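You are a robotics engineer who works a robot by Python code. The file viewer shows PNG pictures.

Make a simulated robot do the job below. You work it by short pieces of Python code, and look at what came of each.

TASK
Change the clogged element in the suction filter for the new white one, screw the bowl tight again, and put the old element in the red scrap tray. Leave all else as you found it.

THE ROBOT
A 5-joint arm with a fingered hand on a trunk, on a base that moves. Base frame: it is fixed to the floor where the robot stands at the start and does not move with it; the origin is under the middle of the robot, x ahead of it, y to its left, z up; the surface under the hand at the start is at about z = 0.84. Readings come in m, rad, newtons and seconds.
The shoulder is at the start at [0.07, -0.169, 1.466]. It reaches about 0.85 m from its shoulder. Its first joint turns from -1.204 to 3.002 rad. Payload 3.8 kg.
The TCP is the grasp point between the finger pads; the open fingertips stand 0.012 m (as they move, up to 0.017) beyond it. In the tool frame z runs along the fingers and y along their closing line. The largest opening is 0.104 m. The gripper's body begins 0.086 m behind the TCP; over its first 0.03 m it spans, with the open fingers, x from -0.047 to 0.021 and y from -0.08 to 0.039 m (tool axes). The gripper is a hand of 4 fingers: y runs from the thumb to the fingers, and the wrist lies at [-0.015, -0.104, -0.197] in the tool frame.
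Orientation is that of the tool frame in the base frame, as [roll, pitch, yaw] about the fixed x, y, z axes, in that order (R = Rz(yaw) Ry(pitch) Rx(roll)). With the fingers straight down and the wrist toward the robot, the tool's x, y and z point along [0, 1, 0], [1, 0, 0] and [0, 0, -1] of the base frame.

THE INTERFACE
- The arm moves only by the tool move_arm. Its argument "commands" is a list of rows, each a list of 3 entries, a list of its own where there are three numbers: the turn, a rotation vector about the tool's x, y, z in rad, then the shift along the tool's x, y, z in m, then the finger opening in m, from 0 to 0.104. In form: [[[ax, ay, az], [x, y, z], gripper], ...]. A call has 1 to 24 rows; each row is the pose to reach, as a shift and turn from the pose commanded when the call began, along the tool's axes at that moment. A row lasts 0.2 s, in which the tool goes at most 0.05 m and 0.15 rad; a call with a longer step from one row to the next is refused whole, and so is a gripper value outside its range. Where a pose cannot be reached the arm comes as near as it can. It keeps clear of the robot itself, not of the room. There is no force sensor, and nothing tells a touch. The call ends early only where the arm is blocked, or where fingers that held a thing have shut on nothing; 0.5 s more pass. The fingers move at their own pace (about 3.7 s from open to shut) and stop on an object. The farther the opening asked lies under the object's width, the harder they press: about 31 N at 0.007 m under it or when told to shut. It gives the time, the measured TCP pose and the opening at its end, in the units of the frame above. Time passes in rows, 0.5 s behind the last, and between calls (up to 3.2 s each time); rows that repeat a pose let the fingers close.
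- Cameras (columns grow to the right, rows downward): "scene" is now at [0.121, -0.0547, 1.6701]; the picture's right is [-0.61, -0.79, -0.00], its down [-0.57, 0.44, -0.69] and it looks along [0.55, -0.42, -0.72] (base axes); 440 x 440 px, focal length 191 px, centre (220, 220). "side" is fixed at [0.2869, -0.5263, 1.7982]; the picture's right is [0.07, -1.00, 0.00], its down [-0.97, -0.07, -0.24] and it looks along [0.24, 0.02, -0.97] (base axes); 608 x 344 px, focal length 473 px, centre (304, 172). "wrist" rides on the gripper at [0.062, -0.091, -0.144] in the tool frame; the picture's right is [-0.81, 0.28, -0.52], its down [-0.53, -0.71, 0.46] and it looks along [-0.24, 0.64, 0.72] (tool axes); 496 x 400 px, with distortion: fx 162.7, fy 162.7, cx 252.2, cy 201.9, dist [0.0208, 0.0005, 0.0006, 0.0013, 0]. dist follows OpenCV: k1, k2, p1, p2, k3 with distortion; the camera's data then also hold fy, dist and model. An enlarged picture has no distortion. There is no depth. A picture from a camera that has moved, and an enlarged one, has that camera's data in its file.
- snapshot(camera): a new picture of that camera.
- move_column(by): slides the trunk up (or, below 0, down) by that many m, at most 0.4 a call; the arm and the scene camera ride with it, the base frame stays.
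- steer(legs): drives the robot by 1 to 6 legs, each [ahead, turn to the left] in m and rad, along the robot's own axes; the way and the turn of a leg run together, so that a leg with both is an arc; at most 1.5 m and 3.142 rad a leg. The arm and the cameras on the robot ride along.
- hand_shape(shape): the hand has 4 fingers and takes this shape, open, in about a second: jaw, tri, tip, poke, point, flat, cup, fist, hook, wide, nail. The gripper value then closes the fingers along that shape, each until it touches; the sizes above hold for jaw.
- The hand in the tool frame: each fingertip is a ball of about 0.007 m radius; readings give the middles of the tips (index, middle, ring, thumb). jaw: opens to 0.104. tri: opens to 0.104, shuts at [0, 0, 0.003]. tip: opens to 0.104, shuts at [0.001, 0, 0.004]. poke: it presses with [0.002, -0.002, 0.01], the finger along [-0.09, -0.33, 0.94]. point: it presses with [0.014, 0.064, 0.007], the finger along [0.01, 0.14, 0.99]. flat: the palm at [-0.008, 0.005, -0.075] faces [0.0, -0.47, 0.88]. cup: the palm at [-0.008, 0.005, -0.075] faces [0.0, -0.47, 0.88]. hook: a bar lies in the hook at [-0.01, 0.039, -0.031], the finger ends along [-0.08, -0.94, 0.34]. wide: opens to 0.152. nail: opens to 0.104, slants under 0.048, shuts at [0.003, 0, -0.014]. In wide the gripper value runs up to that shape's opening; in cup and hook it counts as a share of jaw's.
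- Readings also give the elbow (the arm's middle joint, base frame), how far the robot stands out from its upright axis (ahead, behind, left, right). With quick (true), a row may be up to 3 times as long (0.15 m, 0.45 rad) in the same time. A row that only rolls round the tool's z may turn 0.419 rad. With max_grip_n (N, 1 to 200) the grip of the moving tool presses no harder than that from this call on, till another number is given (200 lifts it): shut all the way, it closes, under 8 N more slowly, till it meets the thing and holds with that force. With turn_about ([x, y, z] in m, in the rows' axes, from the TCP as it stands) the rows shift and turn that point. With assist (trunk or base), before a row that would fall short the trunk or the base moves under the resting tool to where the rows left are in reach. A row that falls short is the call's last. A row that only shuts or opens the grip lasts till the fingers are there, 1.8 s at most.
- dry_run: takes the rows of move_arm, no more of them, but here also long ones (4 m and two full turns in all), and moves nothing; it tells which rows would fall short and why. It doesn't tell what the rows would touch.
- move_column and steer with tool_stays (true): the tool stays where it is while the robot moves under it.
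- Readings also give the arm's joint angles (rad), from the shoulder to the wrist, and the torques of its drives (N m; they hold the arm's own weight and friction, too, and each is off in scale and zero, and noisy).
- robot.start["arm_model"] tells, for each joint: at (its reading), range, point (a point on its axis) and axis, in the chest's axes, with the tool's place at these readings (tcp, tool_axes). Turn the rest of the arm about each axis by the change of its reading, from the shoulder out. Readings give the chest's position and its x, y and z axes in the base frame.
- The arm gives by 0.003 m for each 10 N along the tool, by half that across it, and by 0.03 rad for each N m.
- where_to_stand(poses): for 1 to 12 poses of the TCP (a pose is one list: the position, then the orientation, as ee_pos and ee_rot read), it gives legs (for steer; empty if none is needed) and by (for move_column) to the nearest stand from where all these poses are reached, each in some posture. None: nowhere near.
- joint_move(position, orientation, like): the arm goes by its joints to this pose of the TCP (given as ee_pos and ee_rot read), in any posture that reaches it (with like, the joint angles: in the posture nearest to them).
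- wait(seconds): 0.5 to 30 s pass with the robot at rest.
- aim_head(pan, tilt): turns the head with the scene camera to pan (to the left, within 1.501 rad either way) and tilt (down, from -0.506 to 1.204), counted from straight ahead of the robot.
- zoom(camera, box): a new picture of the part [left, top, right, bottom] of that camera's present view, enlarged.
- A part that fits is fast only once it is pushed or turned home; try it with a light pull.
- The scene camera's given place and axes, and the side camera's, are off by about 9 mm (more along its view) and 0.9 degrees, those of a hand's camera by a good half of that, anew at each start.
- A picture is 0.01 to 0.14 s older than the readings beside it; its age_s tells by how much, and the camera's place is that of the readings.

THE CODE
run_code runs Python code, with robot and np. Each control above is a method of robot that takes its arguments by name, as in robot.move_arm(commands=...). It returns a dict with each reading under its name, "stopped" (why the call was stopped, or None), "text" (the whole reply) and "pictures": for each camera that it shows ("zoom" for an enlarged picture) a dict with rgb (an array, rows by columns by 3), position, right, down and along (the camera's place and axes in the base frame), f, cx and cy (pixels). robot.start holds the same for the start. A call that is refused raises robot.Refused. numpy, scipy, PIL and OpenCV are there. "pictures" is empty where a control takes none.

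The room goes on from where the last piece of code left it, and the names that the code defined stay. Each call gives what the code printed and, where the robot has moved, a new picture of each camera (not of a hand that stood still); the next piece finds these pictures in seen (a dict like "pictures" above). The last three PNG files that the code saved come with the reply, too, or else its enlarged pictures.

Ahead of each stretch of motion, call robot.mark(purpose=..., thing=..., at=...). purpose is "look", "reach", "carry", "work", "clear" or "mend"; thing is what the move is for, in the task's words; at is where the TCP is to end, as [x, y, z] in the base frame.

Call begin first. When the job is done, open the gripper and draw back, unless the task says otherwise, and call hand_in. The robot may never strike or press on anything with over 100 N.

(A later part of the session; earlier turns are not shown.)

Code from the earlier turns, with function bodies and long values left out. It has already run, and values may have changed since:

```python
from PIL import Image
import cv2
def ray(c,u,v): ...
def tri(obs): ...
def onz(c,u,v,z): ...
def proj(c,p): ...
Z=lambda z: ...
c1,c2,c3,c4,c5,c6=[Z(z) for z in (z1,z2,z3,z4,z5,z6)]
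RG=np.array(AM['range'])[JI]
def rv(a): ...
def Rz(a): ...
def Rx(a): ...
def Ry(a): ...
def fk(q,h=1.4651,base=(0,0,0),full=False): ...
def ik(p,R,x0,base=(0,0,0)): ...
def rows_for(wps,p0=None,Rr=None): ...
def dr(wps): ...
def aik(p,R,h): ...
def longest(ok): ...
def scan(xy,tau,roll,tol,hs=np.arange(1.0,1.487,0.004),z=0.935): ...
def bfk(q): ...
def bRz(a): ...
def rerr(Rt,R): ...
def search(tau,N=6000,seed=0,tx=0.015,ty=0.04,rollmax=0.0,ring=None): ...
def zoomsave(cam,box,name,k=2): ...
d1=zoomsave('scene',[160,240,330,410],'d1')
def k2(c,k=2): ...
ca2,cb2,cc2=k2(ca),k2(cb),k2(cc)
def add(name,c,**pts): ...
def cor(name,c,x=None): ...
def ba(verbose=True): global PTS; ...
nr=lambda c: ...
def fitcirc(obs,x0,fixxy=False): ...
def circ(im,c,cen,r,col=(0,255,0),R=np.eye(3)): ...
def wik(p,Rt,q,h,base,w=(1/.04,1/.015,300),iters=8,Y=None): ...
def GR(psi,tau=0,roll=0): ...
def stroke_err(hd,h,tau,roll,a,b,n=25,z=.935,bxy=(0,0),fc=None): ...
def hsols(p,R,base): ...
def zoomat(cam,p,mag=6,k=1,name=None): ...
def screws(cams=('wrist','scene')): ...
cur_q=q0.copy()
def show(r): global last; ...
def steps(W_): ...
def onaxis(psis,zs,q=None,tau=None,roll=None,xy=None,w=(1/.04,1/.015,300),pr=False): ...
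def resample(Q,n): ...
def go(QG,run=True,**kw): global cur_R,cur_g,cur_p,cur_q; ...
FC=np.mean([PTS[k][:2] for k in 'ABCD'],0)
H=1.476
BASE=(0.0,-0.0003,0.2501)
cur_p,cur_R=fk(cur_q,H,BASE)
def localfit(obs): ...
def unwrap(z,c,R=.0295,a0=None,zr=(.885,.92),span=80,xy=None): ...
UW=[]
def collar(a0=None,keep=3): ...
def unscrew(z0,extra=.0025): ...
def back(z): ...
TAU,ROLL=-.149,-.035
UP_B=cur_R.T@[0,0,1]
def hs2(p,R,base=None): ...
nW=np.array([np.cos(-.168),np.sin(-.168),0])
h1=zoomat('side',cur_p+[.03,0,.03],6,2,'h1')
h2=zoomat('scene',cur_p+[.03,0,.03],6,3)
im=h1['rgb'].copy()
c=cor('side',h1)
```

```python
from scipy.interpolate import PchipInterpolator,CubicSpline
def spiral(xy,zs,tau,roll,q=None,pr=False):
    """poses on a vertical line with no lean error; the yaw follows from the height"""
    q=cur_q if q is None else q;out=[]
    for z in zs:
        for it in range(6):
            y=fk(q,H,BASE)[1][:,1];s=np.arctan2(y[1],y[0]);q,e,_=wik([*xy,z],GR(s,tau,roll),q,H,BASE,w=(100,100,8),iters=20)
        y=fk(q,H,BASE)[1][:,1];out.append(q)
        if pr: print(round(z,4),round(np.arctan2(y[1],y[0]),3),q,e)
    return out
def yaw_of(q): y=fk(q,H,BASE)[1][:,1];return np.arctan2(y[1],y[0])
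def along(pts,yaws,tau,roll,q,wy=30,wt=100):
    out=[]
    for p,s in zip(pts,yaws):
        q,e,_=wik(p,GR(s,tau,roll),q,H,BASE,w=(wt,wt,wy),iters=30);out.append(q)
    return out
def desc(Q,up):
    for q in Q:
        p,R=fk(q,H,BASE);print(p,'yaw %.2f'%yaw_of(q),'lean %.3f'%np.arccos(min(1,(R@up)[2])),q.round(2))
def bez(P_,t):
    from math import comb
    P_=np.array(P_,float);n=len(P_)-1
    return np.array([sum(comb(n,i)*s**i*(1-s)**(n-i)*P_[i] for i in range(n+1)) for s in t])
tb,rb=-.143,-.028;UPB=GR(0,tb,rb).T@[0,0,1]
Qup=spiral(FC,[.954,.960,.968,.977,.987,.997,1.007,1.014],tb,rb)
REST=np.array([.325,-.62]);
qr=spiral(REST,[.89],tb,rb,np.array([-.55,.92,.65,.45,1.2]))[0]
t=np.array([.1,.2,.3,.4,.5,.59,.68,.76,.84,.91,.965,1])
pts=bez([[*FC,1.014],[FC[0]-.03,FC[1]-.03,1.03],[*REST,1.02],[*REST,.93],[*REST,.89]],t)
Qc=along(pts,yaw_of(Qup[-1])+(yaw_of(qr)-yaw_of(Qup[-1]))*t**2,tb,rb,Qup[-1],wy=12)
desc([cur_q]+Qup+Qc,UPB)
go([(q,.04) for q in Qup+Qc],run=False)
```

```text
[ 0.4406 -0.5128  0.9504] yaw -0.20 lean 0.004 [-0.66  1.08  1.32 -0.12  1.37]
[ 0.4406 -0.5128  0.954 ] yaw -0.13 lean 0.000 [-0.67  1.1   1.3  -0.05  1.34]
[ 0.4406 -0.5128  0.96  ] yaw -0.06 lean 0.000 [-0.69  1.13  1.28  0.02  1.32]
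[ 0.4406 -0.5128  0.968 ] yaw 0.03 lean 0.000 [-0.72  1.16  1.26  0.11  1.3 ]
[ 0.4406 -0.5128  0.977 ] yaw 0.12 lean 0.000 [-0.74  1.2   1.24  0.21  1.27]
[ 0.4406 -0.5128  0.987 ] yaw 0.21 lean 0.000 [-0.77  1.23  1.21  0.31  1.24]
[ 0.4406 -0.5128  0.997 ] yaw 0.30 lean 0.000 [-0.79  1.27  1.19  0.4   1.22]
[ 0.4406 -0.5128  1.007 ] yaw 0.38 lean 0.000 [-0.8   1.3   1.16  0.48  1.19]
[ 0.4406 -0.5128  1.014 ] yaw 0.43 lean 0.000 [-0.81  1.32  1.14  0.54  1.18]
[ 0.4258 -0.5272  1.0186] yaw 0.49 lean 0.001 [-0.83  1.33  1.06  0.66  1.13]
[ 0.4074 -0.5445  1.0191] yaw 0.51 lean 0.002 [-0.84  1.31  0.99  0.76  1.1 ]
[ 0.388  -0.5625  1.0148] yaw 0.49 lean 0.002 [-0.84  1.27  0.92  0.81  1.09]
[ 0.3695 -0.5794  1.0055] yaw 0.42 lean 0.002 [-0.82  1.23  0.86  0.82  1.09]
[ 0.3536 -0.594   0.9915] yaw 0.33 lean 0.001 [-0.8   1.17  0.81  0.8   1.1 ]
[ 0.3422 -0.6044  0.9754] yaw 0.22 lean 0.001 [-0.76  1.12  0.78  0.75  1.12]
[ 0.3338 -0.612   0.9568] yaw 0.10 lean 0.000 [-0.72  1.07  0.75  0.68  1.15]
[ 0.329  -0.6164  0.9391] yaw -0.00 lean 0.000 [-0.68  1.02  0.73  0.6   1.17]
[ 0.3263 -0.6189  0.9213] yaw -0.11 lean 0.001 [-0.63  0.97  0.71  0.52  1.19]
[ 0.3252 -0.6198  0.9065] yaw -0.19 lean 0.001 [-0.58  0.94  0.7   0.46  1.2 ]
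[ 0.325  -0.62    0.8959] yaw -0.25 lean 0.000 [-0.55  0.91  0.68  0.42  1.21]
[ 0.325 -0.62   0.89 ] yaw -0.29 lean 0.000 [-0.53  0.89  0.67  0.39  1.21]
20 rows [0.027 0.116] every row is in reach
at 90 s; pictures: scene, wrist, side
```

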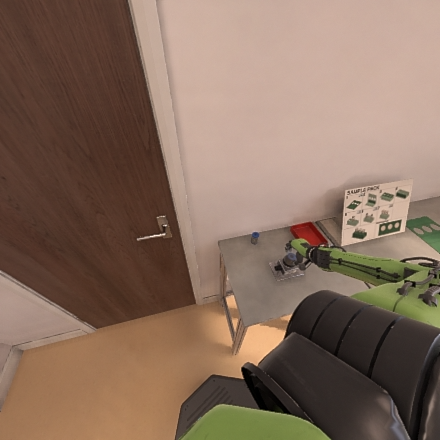

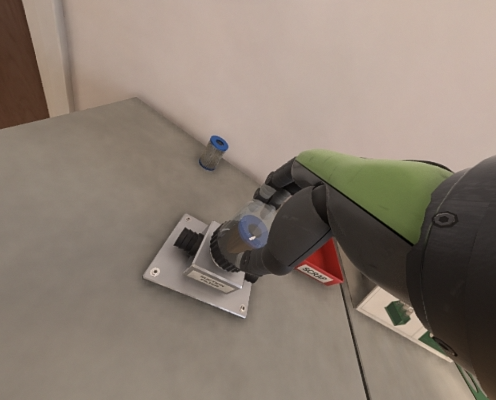

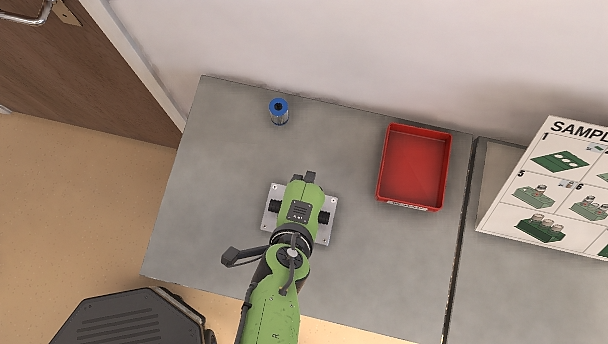

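```python
robot.mark(purpose='carry',thing='filter bowl',at=[.325,-.62,.8865])
q_rest=spiral(REST,[.8865],tb,rb,Qc[-1])[0]
r=go([(q,.04) for q in Qup+Qc+[q_rest]])
b1=zoomat('wrist',[*REST,.865],4.5,2,'b1');b2=zoomat('scene',[.38,-.565,.89],6,2,'b2');b3=zoomat('wrist',[*FC,.92],5,2,'b3')
```

```text
21 rows [0.027 0.116] every row is in reach
t 94.3 stop None p [0.3246, -0.6199, 0.8883] dp [-0.0004  0.0001  0.0018] drot [-0.0036  0.0027  0.0015] w 0.0453
  dq [-0.0081  0.0046  0.0076 -0.0051  0.0041] tq [-2.75 12.   -0.37 -0.32 -0.08] chest [-0.0008, 0.0015, 1.4744] tips [[0.0088, 0.0311, 0.0048], [-0.0088, 0.0311, 0.0047], [-0.0252, -0.0036, -0.0657], [0.0001, -0.0341, 0.0032]]
  !! ["joints allow a turn about the tool's z of: [0.0, 0.0]"]
at 94 s; pictures: scene, wrist, side, b1.png, b2.png, b3.png
```

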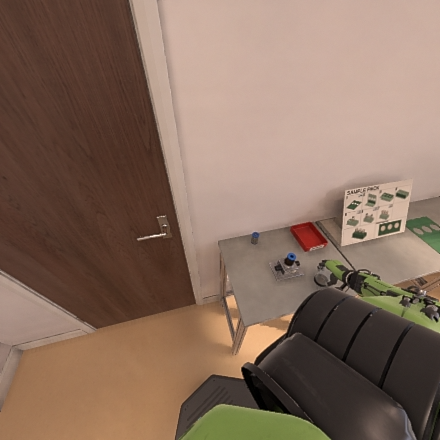

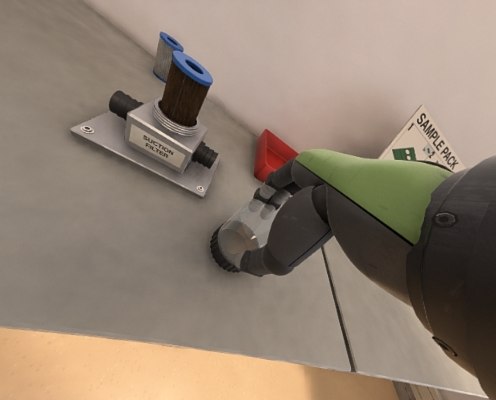

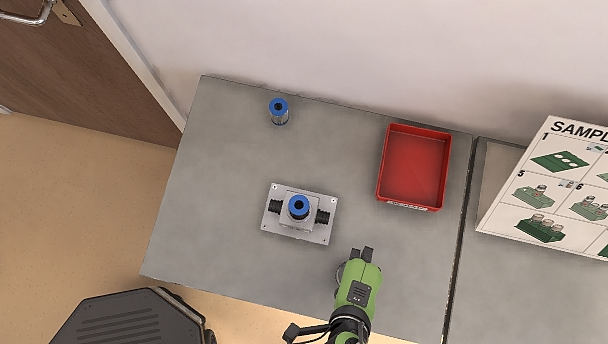

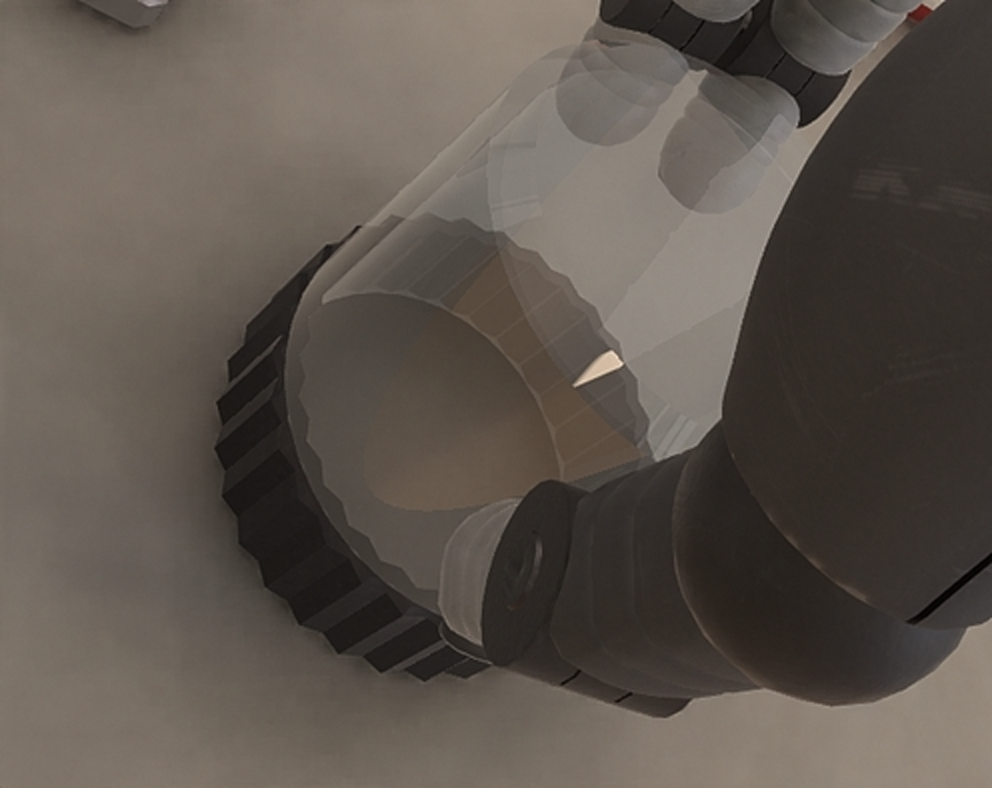

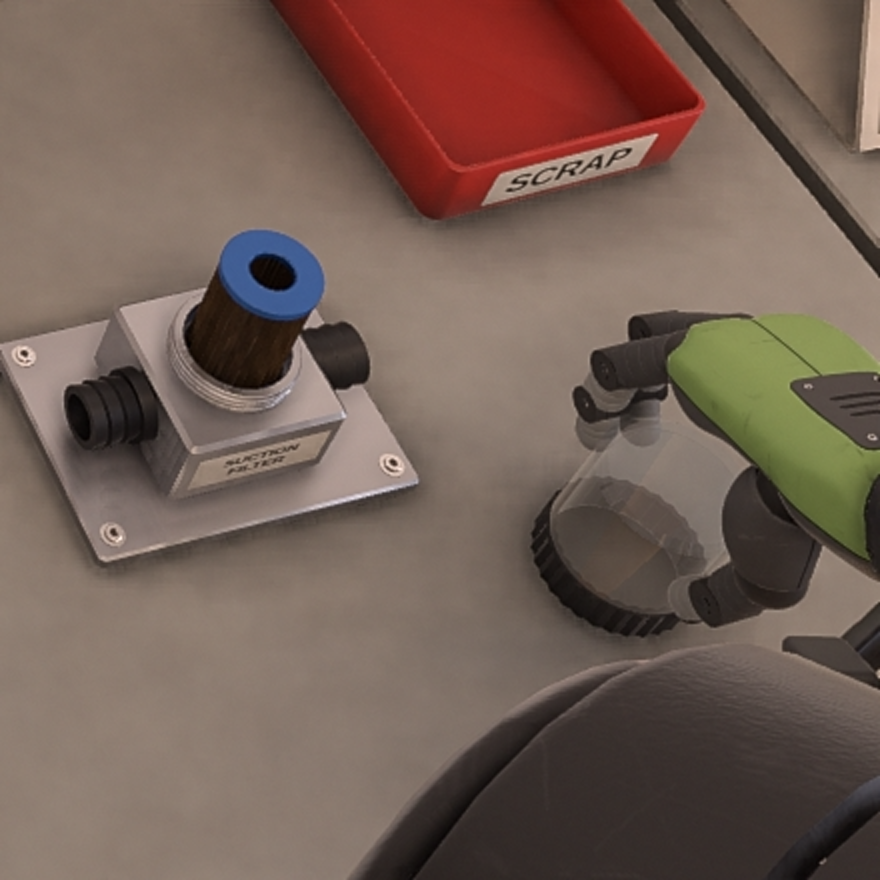

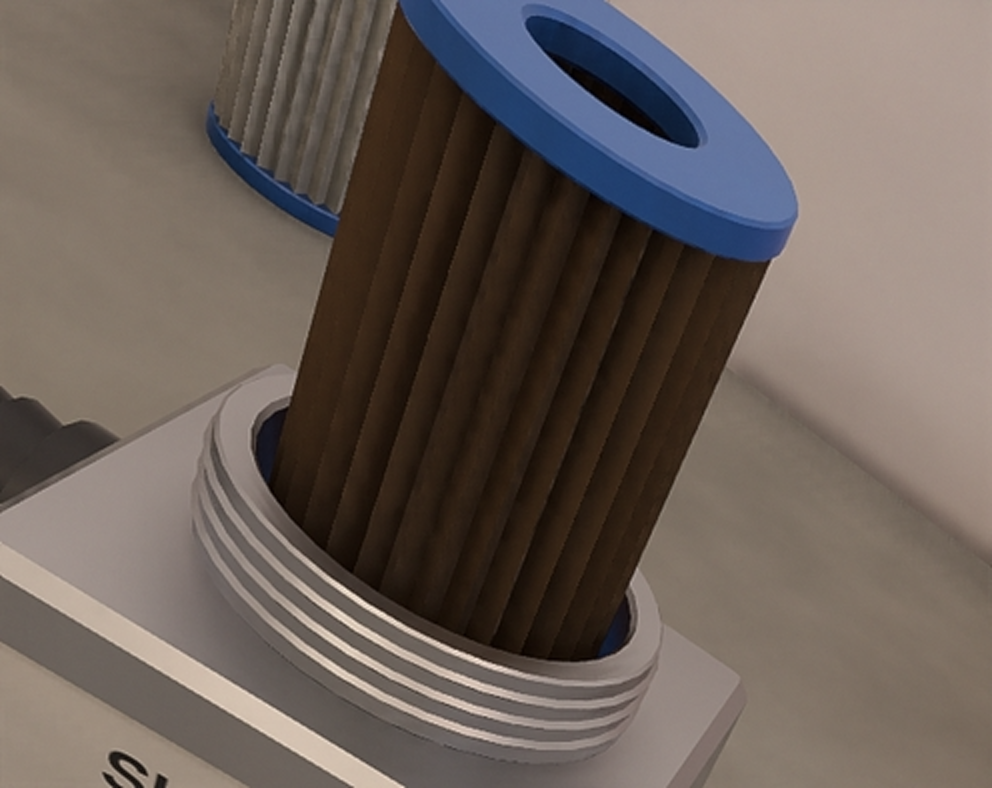

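```python
ref_scene=zoomat('scene',[*FC,.92],6,2);ref_side=zoomat('side',[*FC,.92],6,2);ref_wrist=zoomat('wrist',[*FC,.925],4,2)
te,re_=-.18,0.;UPE=GR(0,te,re_).T@[0,0,1]
Qin=spiral(FC,[.975,.962,.951,.943,.937],te,re_,np.array([-.74,1.2,1.24,.21,1.27]))
Qout=spiral(REST,[.895,.91,.93],tb,rb,q_rest)
t=np.linspace(0,1,9)[1:-1]
pts=bez([[*REST,.93],[*REST,.985],[*FC,1.025],[*FC,.975]],t)
Qm=[];q=Qout[-1]
for p,s in zip(pts,t):
    q,e,_=wik(p,GR(yaw_of(Qout[-1])*(1-s)+yaw_of(Qin[0])*s+.1*np.sin(np.pi*s),tb*(1-s)+te*s,0),q,H,BASE,w=(100,100,40),iters=30);Qm.append(q)
desc(Qout+Qm+Qin,UPE)
robot.mark(purpose='reach',thing='clogged element',at=[float(FC[0]),float(FC[1]),.937])
r=go([(cur_q,.072)]+[(q,.072) for q in Qout+Qm[:2]]+[(q,.058) for q in Qm[2:]+Qin])
b1=zoomat('wrist',[*FC,.92],4.5,2,'b1');b2=zoomat('scene',[.38,-.565,.89],6,2,'b2')
```

```text
[ 0.325 -0.62   0.895] yaw -0.26 lean 0.046 [-0.55  0.91  0.68  0.41  1.21]
[ 0.325 -0.62   0.91 ] yaw -0.17 lean 0.046 [-0.6   0.94  0.7   0.48  1.2 ]
[ 0.325 -0.62   0.93 ] yaw -0.06 lean 0.046 [-0.65  0.99  0.71  0.57  1.18]
[ 0.33   -0.6154  0.9498] yaw 0.02 lean 0.034 [-0.7   1.04  0.73  0.66  1.2 ]
[ 0.3431 -0.6033  0.9673] yaw 0.12 lean 0.036 [-0.74  1.1   0.78  0.7   1.19]
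[ 0.3616 -0.5861  0.9816] yaw 0.21 lean 0.039 [-0.77  1.15  0.84  0.72  1.19]
[ 0.3828 -0.5664  0.9919] yaw 0.27 lean 0.042 [-0.79  1.2   0.92  0.69  1.2 ]
[ 0.404  -0.5467  0.9972] yaw 0.30 lean 0.041 [-0.79  1.23  1.    0.63  1.22]
[ 0.4225 -0.5296  0.9968] yaw 0.28 lean 0.036 [-0.78  1.24  1.08  0.53  1.24]
[ 0.4356 -0.5174  0.9897] yaw 0.22 lean 0.023 [-0.76  1.22  1.15  0.4   1.26]
[ 0.4406 -0.5128  0.975 ] yaw 0.13 lean 0.000 [-0.71  1.16  1.19  0.28  1.25]
[ 0.4406 -0.5128  0.962 ] yaw 0.03 lean 0.000 [-0.68  1.11  1.21  0.18  1.26]
[ 0.4406 -0.5128  0.951 ] yaw -0.06 lean 0.000 [-0.64  1.07  1.22  0.1   1.27]
[ 0.4406 -0.5128  0.943 ] yaw -0.12 lean 0.000 [-0.62  1.04  1.22  0.04  1.27]
[ 0.4406 -0.5128  0.937 ] yaw -0.16 lean 0.000 [-0.6   1.01  1.22  0.01  1.27]
16 rows [0.031 0.113] every row is in reach
t 98.7 stop None p [0.4412, -0.512, 0.9366] dp [ 0.0006  0.0008 -0.0004] drot [ 0.0037 -0.0022  0.0018] w 0.0569
  dq [ 0.0005 -0.0024 -0.0028  0.0064 -0.0014] tq [ 0.06 13.34  0.96  0.34  0.  ] chest [0.0001, -0.0001, 1.4762] tips [[0.008, 0.0366, 0.0048], [-0.0091, 0.0361, 0.004], [-0.025, -0.0071, -0.0553], [-0.0005, -0.0364, 0.0029]]
  !! ["joints allow a turn about the tool's z of: [0.0, 0.0]"]
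at 99 s; pictures: scene, wrist, side, b1.png, b2.png
```

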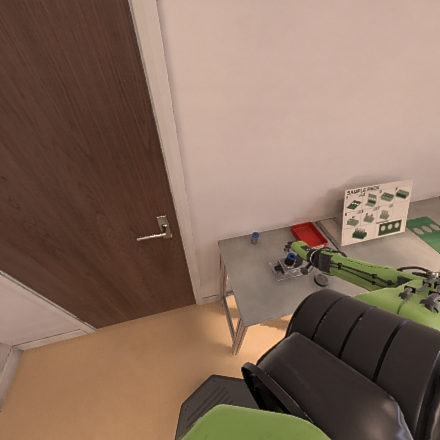

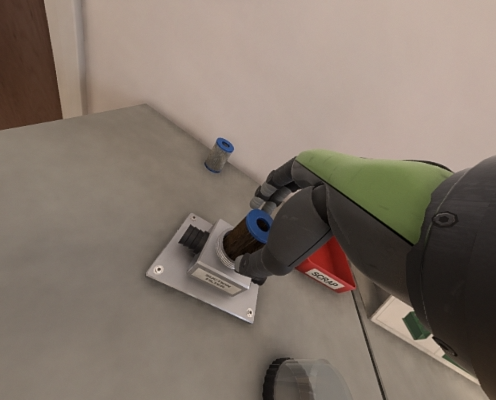

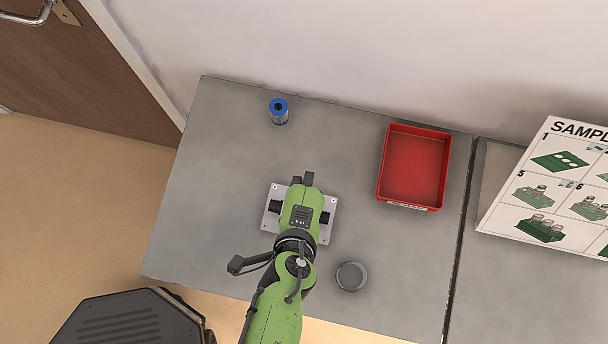

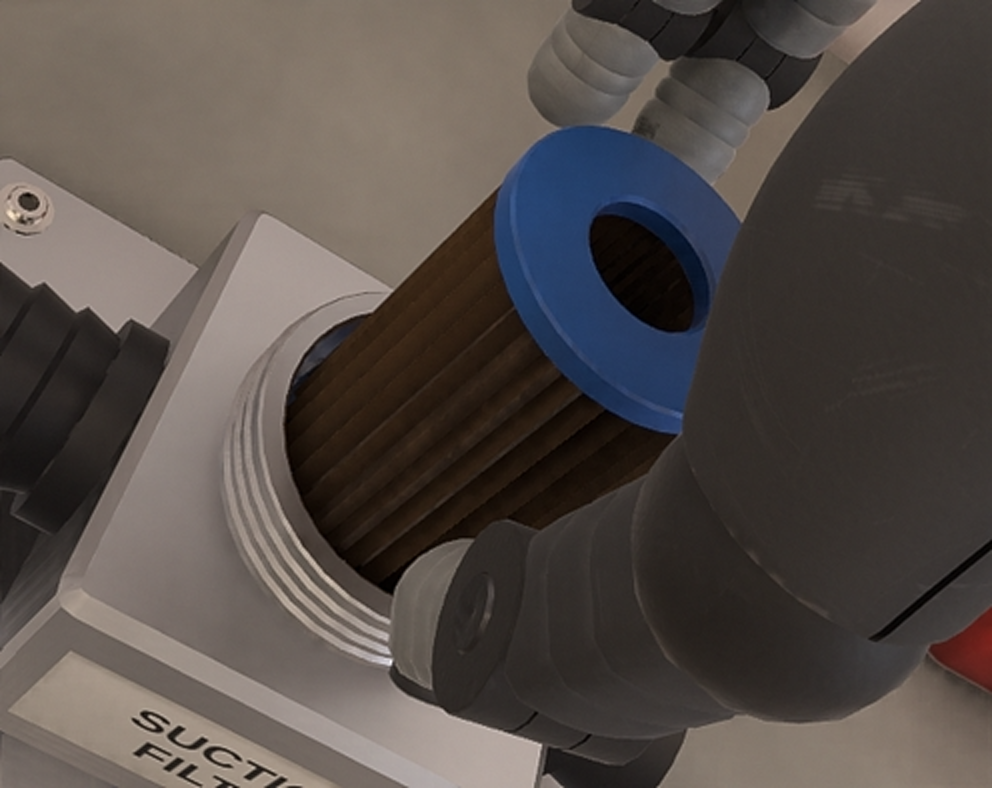

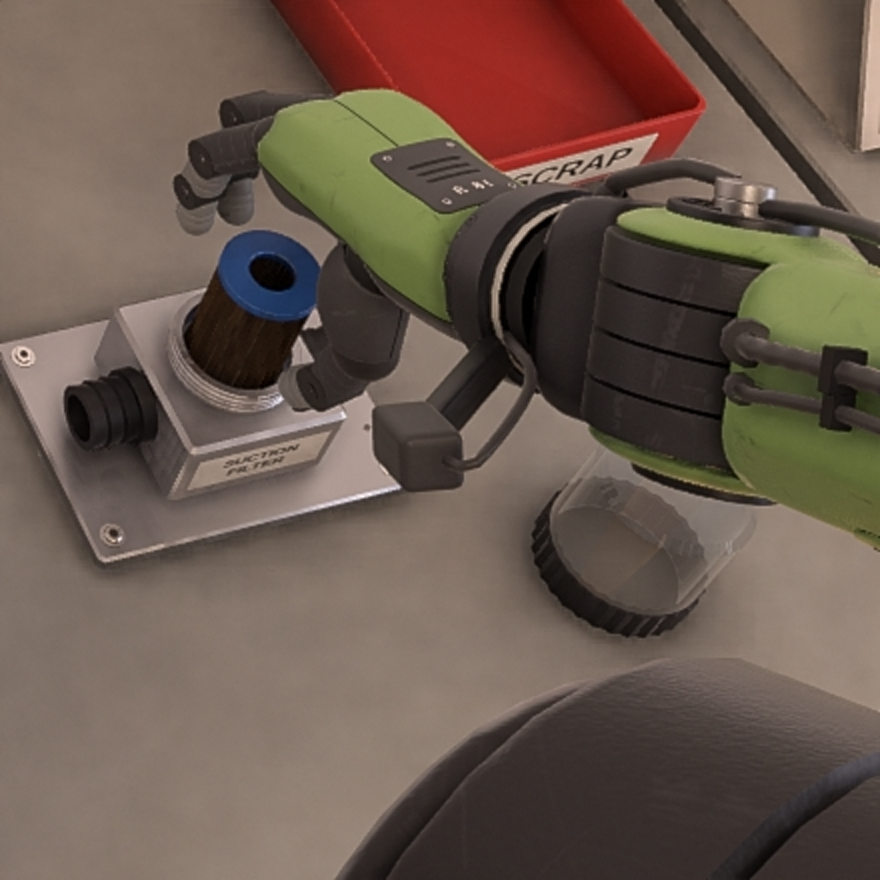

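```python
ref_w2=b1;ref_s2=b2;q_seat=cur_q.copy()
robot.mark(purpose='work',thing='clogged element (pull out)',at=[float(FC[0]),float(FC[1]),.985])
Qp=spiral(FC,[.939,.942,.946,.951,.957,.965,.975,.985],te,re_)
r=go([(cur_q,.024)]+[(q,.024) for q in Qp],max_grip_n=22)
b1=zoomat('wrist',[*FC,.94],4,2,'b1');b2=zoomat('scene',[*FC,.92],6,2,'b2')
```

```text
9 rows [0.01  0.077] every row is in reach
t 102.1 stop None p [0.4414, -0.5129, 0.9839] dp [ 0.0008 -0.0001 -0.0011] drot [-0.004  -0.0004 -0.002 ] w 0.0304
  dq [ 0.0017 -0.0039  0.0012 -0.0046 -0.006 ] tq [ 1.26 12.14  0.05  0.28  0.03] chest [0.0002, -0.0003, 1.4762] tips [[0.0079, 0.0222, 0.0043], [-0.009, 0.0231, 0.0034], [-0.0252, -0.0044, -0.0656], [-0.0004, -0.0232, 0.0029]]
  !! ["joints allow a turn about the tool's z of: [0.0, 0.0]"]
at 102 s; pictures: scene, wrist, side, b1.png, b2.png
```

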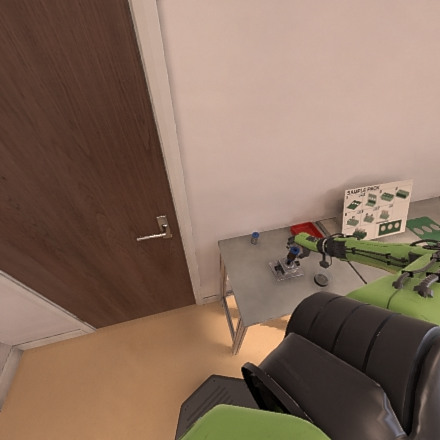

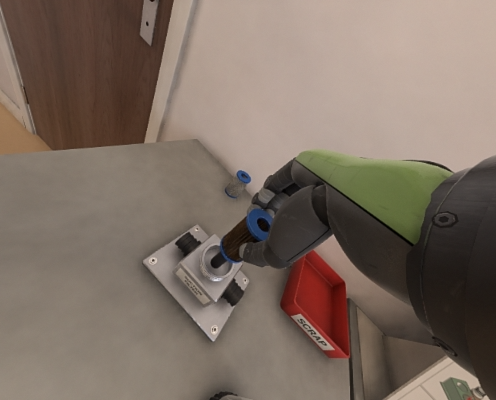

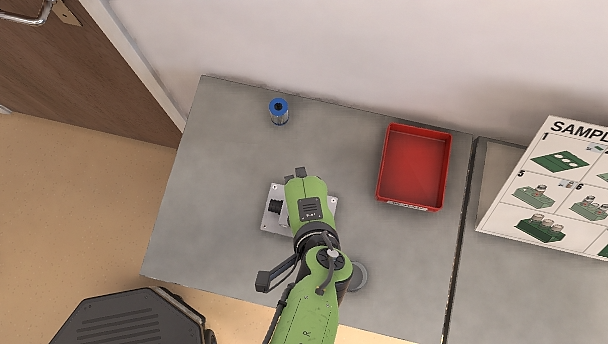

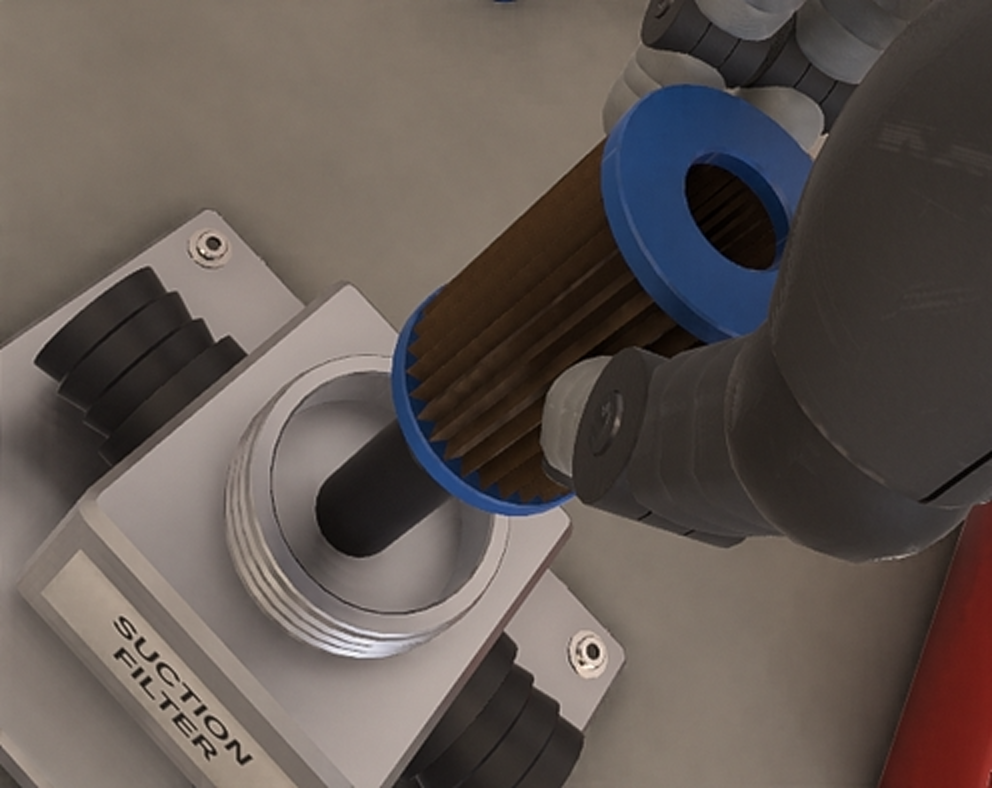

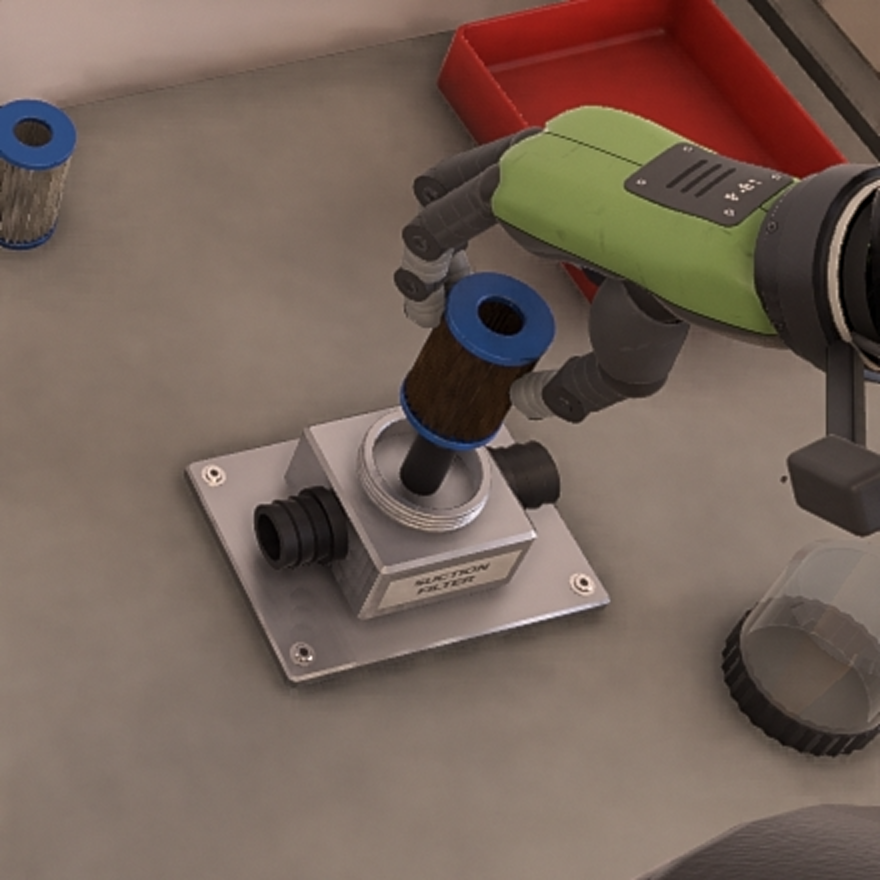

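```python
ref_w3=b1;ref_s3=b2;q_hi=cur_q.copy()
TR=np.array([.52,-.725]);NEW=PTS['new'][:2].copy()
for n,xy,z,ys,x0 in (('tray',TR,.89,np.arange(-1.9,-1.2,.1),[.7,1.04,.4,-1.05,1.16,1.23]),('new',NEW,.8876,np.arange(-1.4,-.7,.1),[.35,.745,1.23,-1.26,1.1,1.29])):
    for s in ys:
        x,a,b=ik(np.array([*xy,z]),GR(s,te,re_),np.array(x0),BASE);print(n,round(s,2),x,round(a,4),round(b,4))
```

```text
tray -1.9 [ 0.6959  1.1317  0.6682 -1.4524  1.3237  1.1381] 0.0103 0.0604
tray -1.8 [ 0.7085  1.1332  0.6574 -1.4087  1.2408  1.1356] 0.0043 0.0247
tray -1.7 [ 0.6686  1.0815  0.5386 -1.2254  1.23    1.193 ] 0.0 0.0
tray -1.6 [ 0.6377  1.03    0.3994 -1.0018  1.2146  1.2514] 0.0 0.0
tray -1.5 [ 0.6499  1.0036  0.2772 -0.818   1.1523  1.2828] 0.0 0.0
tray -1.4 [ 0.7062  0.9925  0.1337 -0.6394  1.0491  1.3002] 0.0 0.0
tray -1.3 [ 0.7457  0.9874  0.0349 -0.5035  0.9543  1.309 ] 0.0011 0.0199
new -1.4 [ 0.584   0.835   1.396  -1.7836  1.2131  1.1374] 0.0109 0.1092
new -1.3 [ 0.5839  0.8426  1.4249 -1.7639  1.1355  1.1266] 0.0068 0.0683
new -1.2 [ 0.5864  0.8479  1.4487 -1.7439  1.0588  1.1167] 0.0025 0.0251
new -1.1 [ 0.4376  0.8101  1.3971 -1.5393  1.1036  1.1949] 0.0 0.0
new -1.0 [ 0.3392  0.7718  1.3103 -1.3175  1.1084  1.2625] 0.0 0.0
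new -0.9 [ 0.2915  0.7392  1.2144 -1.1217  1.0719  1.3109] 0.0 0.0
new -0.8 [ 0.2765  0.703   1.0873 -0.9199  1.0092  1.3551] 0.0 0.0
at 102 s; pictures: none, as the robot has not moved
```

```python
H2=1.283;zab=.893+(H-H2)
Qup2=spiral(FC,[.994,1.004,1.014],te,re_)
q_tab=spiral(TR,[zab],te,re_,np.array([.65,1.0,.28,-.82,1.15]))[0]
def sm(t): return t*t*(3-2*t)
from scipy.optimize import least_squares
def optpath(qa,qb,n,pts,up,wp=60,wl=8,ws=40):
    """a smooth joint path that stays near the given points with the load upright"""
    t=np.linspace(0,1,n+1)[1:-1];X0=qa+(qb-qa)*t[:,None];B=Rz(BASE[2])
    def res(x):
        X=x.reshape(-1,5);p,R,_=bfk(X);p=p@B.T+[BASE[0],BASE[1],H];A=np.vstack([qa,X,qb])
        return np.r_[(wp*(p-pts)).ravel(),(wl*(R@up)[:,:2]).ravel(),(ws*np.diff(A,2,axis=0)).ravel(),(10*np.diff(A,axis=0)).ravel()]
    s=least_squares(res,X0.ravel(),bounds=(np.tile(RG[:,0]+.03,n-1),np.tile(RG[:,1]-.03,n-1)));return list(s.x.reshape(-1,5))+[qb]
n=18;t=np.linspace(0,1,n+1)[1:-1]
Qt=optpath(Qup2[-1],q_tab,n,bez([[*FC,1.014],[*FC,1.04],[*TR,zab]],t),UPE)
Qt=resample([Qup2[-1]]+Qt,18)
desc(Qup2+Qt,UPE);go([(q,.024) for q in Qup2+Qt],run=False)
```

```text
[ 0.4406 -0.5128  0.994 ] yaw 0.27 lean 0.000 [-0.75  1.23  1.15  0.43  1.22]
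[ 0.4406 -0.5128  1.004 ] yaw 0.34 lean 0.000 [-0.77  1.26  1.13  0.51  1.2 ]
[ 0.4406 -0.5128  1.014 ] yaw 0.41 lean 0.000 [-0.78  1.29  1.11  0.58  1.18]
[ 0.4483 -0.5297  1.0296] yaw 0.35 lean 0.047 [-0.81  1.35  1.08  0.59  1.3 ]
[ 0.4584 -0.5511  1.0357] yaw 0.25 lean 0.050 [-0.79  1.36  1.05  0.53  1.37]
[ 0.4687 -0.5697  1.0367] yaw 0.14 lean 0.028 [-0.75  1.34  1.03  0.45  1.42]
[ 0.4782 -0.5863  1.0356] yaw 0.03 lean 0.031 [-0.7   1.31  1.02  0.36  1.43]
[ 0.4873 -0.6024  1.0342] yaw -0.07 lean 0.071 [-0.64  1.27  1.    0.28  1.44]
[ 0.4962 -0.6184  1.033 ] yaw -0.17 lean 0.113 [-0.56  1.23  0.98  0.19  1.43]
[ 0.5045 -0.6346  1.0322] yaw -0.28 lean 0.153 [-0.49  1.19  0.95  0.1   1.42]
[ 0.5122 -0.6506  1.0322] yaw -0.39 lean 0.187 [-0.4   1.15  0.91  0.01  1.41]
[ 0.5188 -0.6663  1.0327] yaw -0.50 lean 0.215 [-0.31  1.11  0.87 -0.07  1.39]
[ 0.5245 -0.6812  1.0343] yaw -0.62 lean 0.234 [-0.22  1.08  0.82 -0.16  1.37]
[ 0.5287 -0.6949  1.0367] yaw -0.73 lean 0.244 [-0.12  1.05  0.77 -0.25  1.35]
[ 0.5319 -0.7072  1.0407] yaw -0.85 lean 0.244 [-0.02  1.03  0.71 -0.34  1.32]
[ 0.5334 -0.7172  1.0454] yaw -0.97 lean 0.232 [ 0.09  1.02  0.65 -0.42  1.3 ]
[ 0.5335 -0.7259  1.0532] yaw -1.09 lean 0.212 [ 0.19  1.01  0.58 -0.51  1.27]
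[ 0.5319 -0.731   1.0608] yaw -1.21 lean 0.177 [ 0.31  1.    0.51 -0.59  1.24]
[ 0.529  -0.7328  1.0692] yaw -1.32 lean 0.131 [ 0.42  1.    0.44 -0.68  1.22]
[ 0.5249 -0.7308  1.0775] yaw -1.42 lean 0.071 [ 0.53  1.    0.37 -0.76  1.19]
[ 0.52  -0.725  1.086] yaw -1.51 lean 0.000 [ 0.65  1.01  0.29 -0.84  1.16]
21 rows [0.024 0.117] every row is in reach
at 102 s; pictures: scene, wrist, side
```

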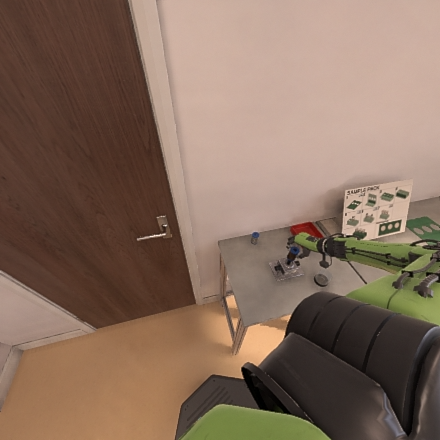

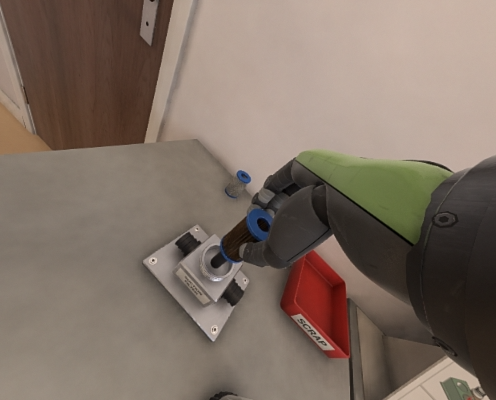

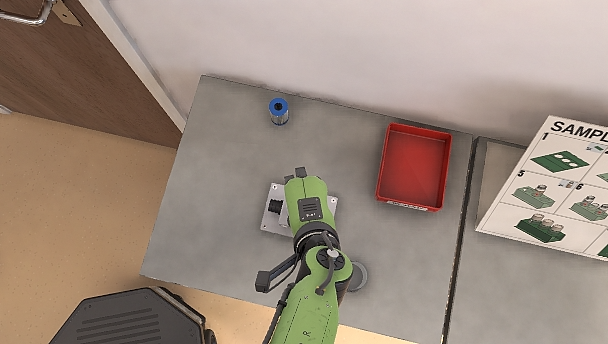

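```python
def column(by):
    global H,cur_p,cur_R
    r=robot.move_column(by=by);H+=by;cur_p,cur_R=fk(cur_q,H,BASE);show(r);return r
robot.mark(purpose='carry',thing='old element, to the red scrap tray',at=[.52,-.725,.891])
r=go([(q,.024) for q in Qup2+Qt])
assert r['stopped'] is None and np.linalg.norm(np.array(r['ee_pos'])-cur_p)<.006 and r['width']>.025
r=column(H2-H)
b1=zoomat('wrist',[*TR,.865],4,2,'b1');b2=zoomat('side',[*TR,.87],4,2,'b2');b3=zoomat('scene',[*FC,.92],5,2,'b3')
```

```text
21 rows [0.024 0.117] every row is in reach
t 107.4 stop None p [0.5208, -0.7245, 1.0854] dp [ 0.0008  0.0005 -0.0006] drot [-0.0028  0.0038  0.0036] w 0.0317
  dq [-0.0076 -0.0009  0.0122 -0.0075  0.0007] tq [ 8.12 15.26  4.62  0.26  0.08] chest [0.0007, -0.0006, 1.4754] tips [[0.0079, 0.0222, 0.0043], [-0.009, 0.0231, 0.0034], [-0.0252, -0.0044, -0.0656], [0.0011, -0.0228, 0.0035]]
  !! ["joints allow a turn about the tool's z of: [0.0, 0.0]"]
t 110.2 stop None p [0.5216, -0.7249, 0.8934] dp [0.0016 0.0001 0.0004] drot [-0.0018  0.0039  0.0026] w 0.0308
  dq [-0.0056  0.0011  0.0132 -0.0115 -0.0003] tq [ 7.59 14.51  4.21  0.45  0.1 ] chest [0.0005, 0.0004, 1.2831] tips [[0.0079, 0.0222, 0.0043], [-0.009, 0.0231, 0.0034], [-0.0252, -0.0044, -0.0656], [0.0007, -0.0241, 0.0024]]
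at 110 s; pictures: scene, wrist, side, b1.png, b2.png, b3.png
```

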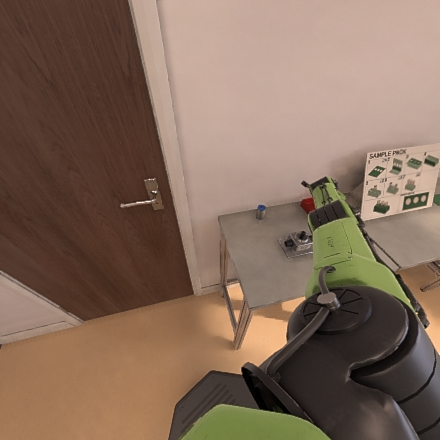

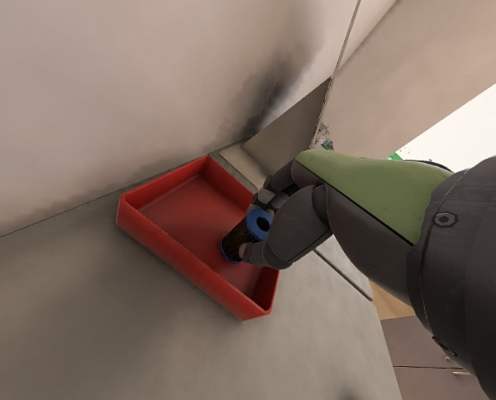

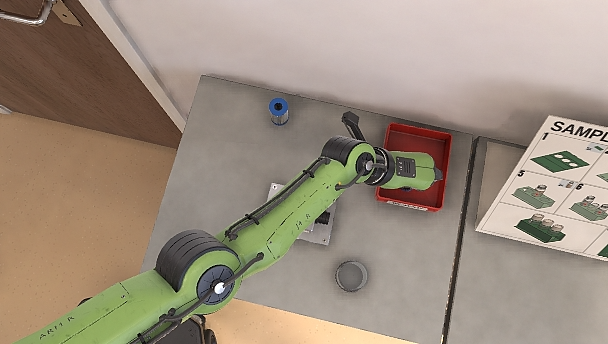

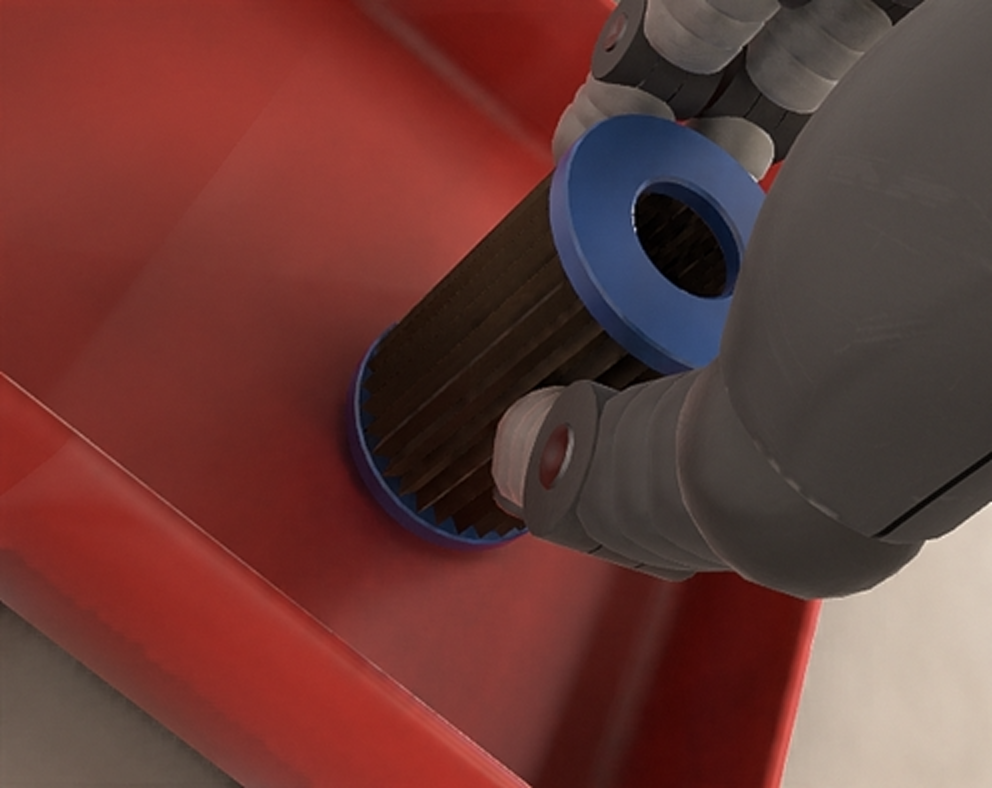

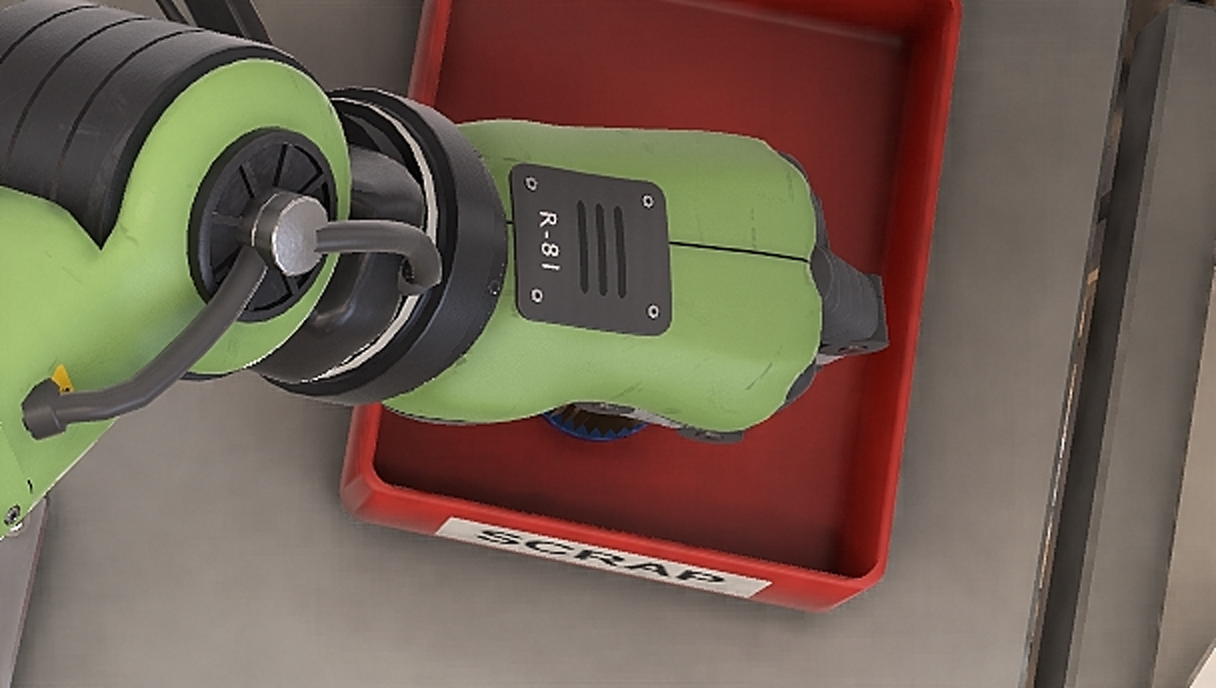

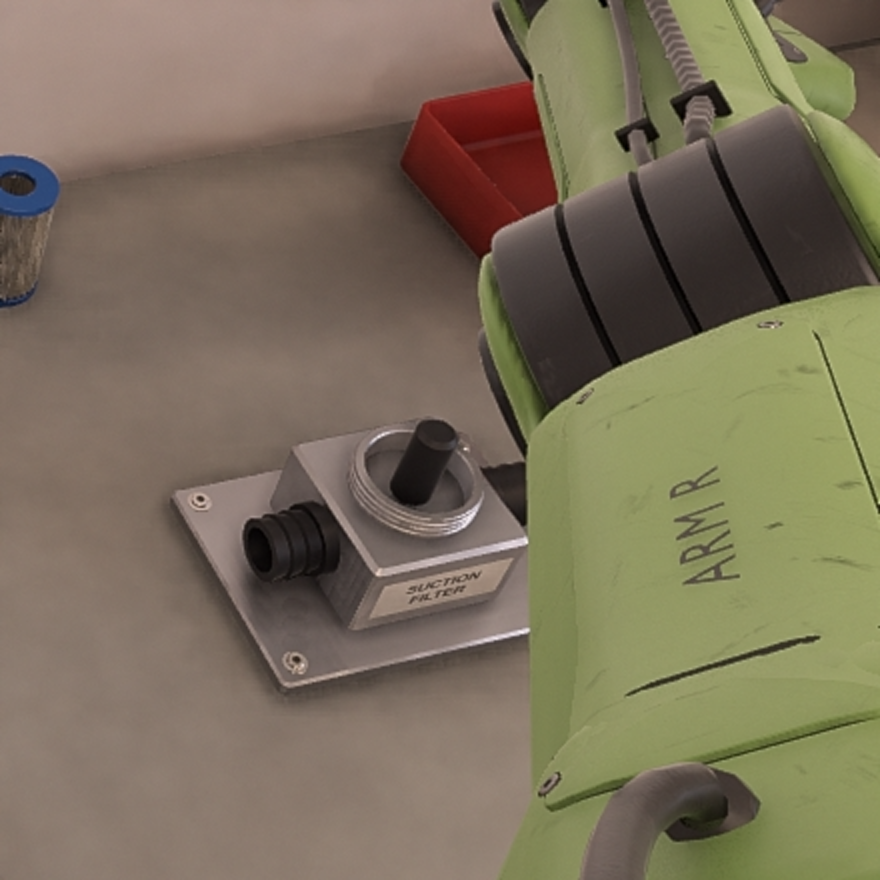

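```python
c=cor('scene',b3);print('tube top',[(z,proj(c,[*FC,z]).round()) for z in (.925,.93,.935)],proj(c,PTS['A']),proj(c,PTS['C']))
q_td=spiral(TR,[.8895],te,re_)[0]
Qo=spiral(TR,[.898,.912,.928],te,re_,q_td)
Qn=spiral(NEW,[.93,.915,.903,.894,.888],te,re_,np.array([.34,.77,1.31,-1.32,1.11]))
n=11;t=np.linspace(0,1,n+1)[1:-1]
Qm=optpath(Qo[-1],Qn[0],n,bez([[*TR,.928],[*TR,.975],[*NEW,.975],[*NEW,.93]],t),UPE,wp=400)
desc([q_td]+Qo+Qm+Qn,UPE)
HP=np.array([[0,.062,-.033],[-.017,.062,-.033],[.021,.051,-.033],[.028,.035,-.07],[.017,.044,0],[.085,-.075,-.15],[.085,-.11,-.15]])
print('wall clearance',min(.056-(((fk(q,H,BASE)[0]+HP@fk(q,H,BASE)[1].T)-PTS['new'])@nW).max() for q in Qm+Qn))
r=go([(q_td,.024)])
```

```text
tube top [(0.925, array([439., 432.])), (0.93, array([443., 424.])), (0.935, array([448., 415.]))] [201.4069 498.1227] [296.6321 658.7209]
[ 0.52   -0.725   0.8895] yaw -1.50 lean 0.000 [ 0.65  1.    0.27 -0.81  1.15]
[ 0.52  -0.725  0.898] yaw -1.53 lean 0.000 [ 0.64  1.01  0.31 -0.87  1.17]
[ 0.52  -0.725  0.912] yaw -1.57 lean 0.000 [ 0.64  1.02  0.37 -0.95  1.2 ]
[ 0.52  -0.725  0.928] yaw -1.62 lean 0.000 [ 0.64  1.04  0.42 -1.03  1.22]
[ 0.5226 -0.7179  0.9401] yaw -1.62 lean 0.029 [ 0.6   1.04  0.52 -1.13  1.24]
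[ 0.5307 -0.7013  0.9493] yaw -1.62 lean 0.050 [ 0.56  1.03  0.63 -1.23  1.25]
[ 0.543  -0.6763  0.956 ] yaw -1.60 lean 0.064 [ 0.54  1.02  0.75 -1.33  1.26]
[ 0.558  -0.645   0.9606] yaw -1.57 lean 0.071 [ 0.52  0.99  0.86 -1.43  1.26]
[ 0.5745 -0.6099  0.963 ] yaw -1.51 lean 0.071 [ 0.5   0.96  0.98 -1.5   1.25]
[ 0.5916 -0.5736  0.9631] yaw -1.45 lean 0.064 [ 0.48  0.92  1.08 -1.54  1.23]
[ 0.608  -0.5384  0.961 ] yaw -1.36 lean 0.051 [ 0.47  0.88  1.17 -1.56  1.22]
[ 0.6228 -0.5069  0.9566] yaw -1.28 lean 0.037 [ 0.45  0.85  1.25 -1.55  1.19]
[ 0.6347 -0.4815  0.9499] yaw -1.19 lean 0.026 [ 0.43  0.82  1.3  -1.51  1.17]
[ 0.6426 -0.4647  0.9409] yaw -1.11 lean 0.017 [ 0.4   0.79  1.33 -1.46  1.14]
[ 0.6454 -0.458   0.93  ] yaw -1.04 lean 0.000 [ 0.37  0.78  1.34 -1.4   1.11]
[ 0.6454 -0.458   0.93  ] yaw -1.04 lean 0.000 [ 0.37  0.78  1.34 -1.4   1.11]
[ 0.6454 -0.458   0.915 ] yaw -1.01 lean 0.000 [ 0.35  0.78  1.32 -1.34  1.11]
[ 0.6454 -0.458   0.903 ] yaw -0.99 lean 0.000 [ 0.33  0.77  1.3  -1.3   1.11]
[ 0.6454 -0.458   0.894 ] yaw -0.97 lean 0.000 [ 0.32  0.76  1.29 -1.26  1.1 ]
[ 0.6454 -0.458   0.888 ] yaw -0.96 lean 0.000 [ 0.32  0.76  1.27 -1.24  1.1 ]
wall clearance 0.00996975449653821
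1 rows [0.003 0.014] every row is in reach
t 110.8 stop None p [0.5212, -0.7255, 0.8929] dp [ 0.0012 -0.0005  0.0034] drot [-0.0009  0.0049 -0.0045] w 0.0314
  dq [-0.0048  0.0019  0.0163 -0.0159  0.0039] tq [ 6.95 12.44  3.53  0.01 -0.05] chest [0.0003, 0.0009, 1.2828] tips [[0.0087, 0.0216, 0.0045], [-0.009, 0.0231, 0.0034], [-0.0252, -0.0044, -0.0656], [0.0025, -0.0232, 0.0033]]
  !! ["joints allow a turn about the tool's z of: [0.0, 0.0]"]
at 111 s; pictures: scene, wrist, side
```

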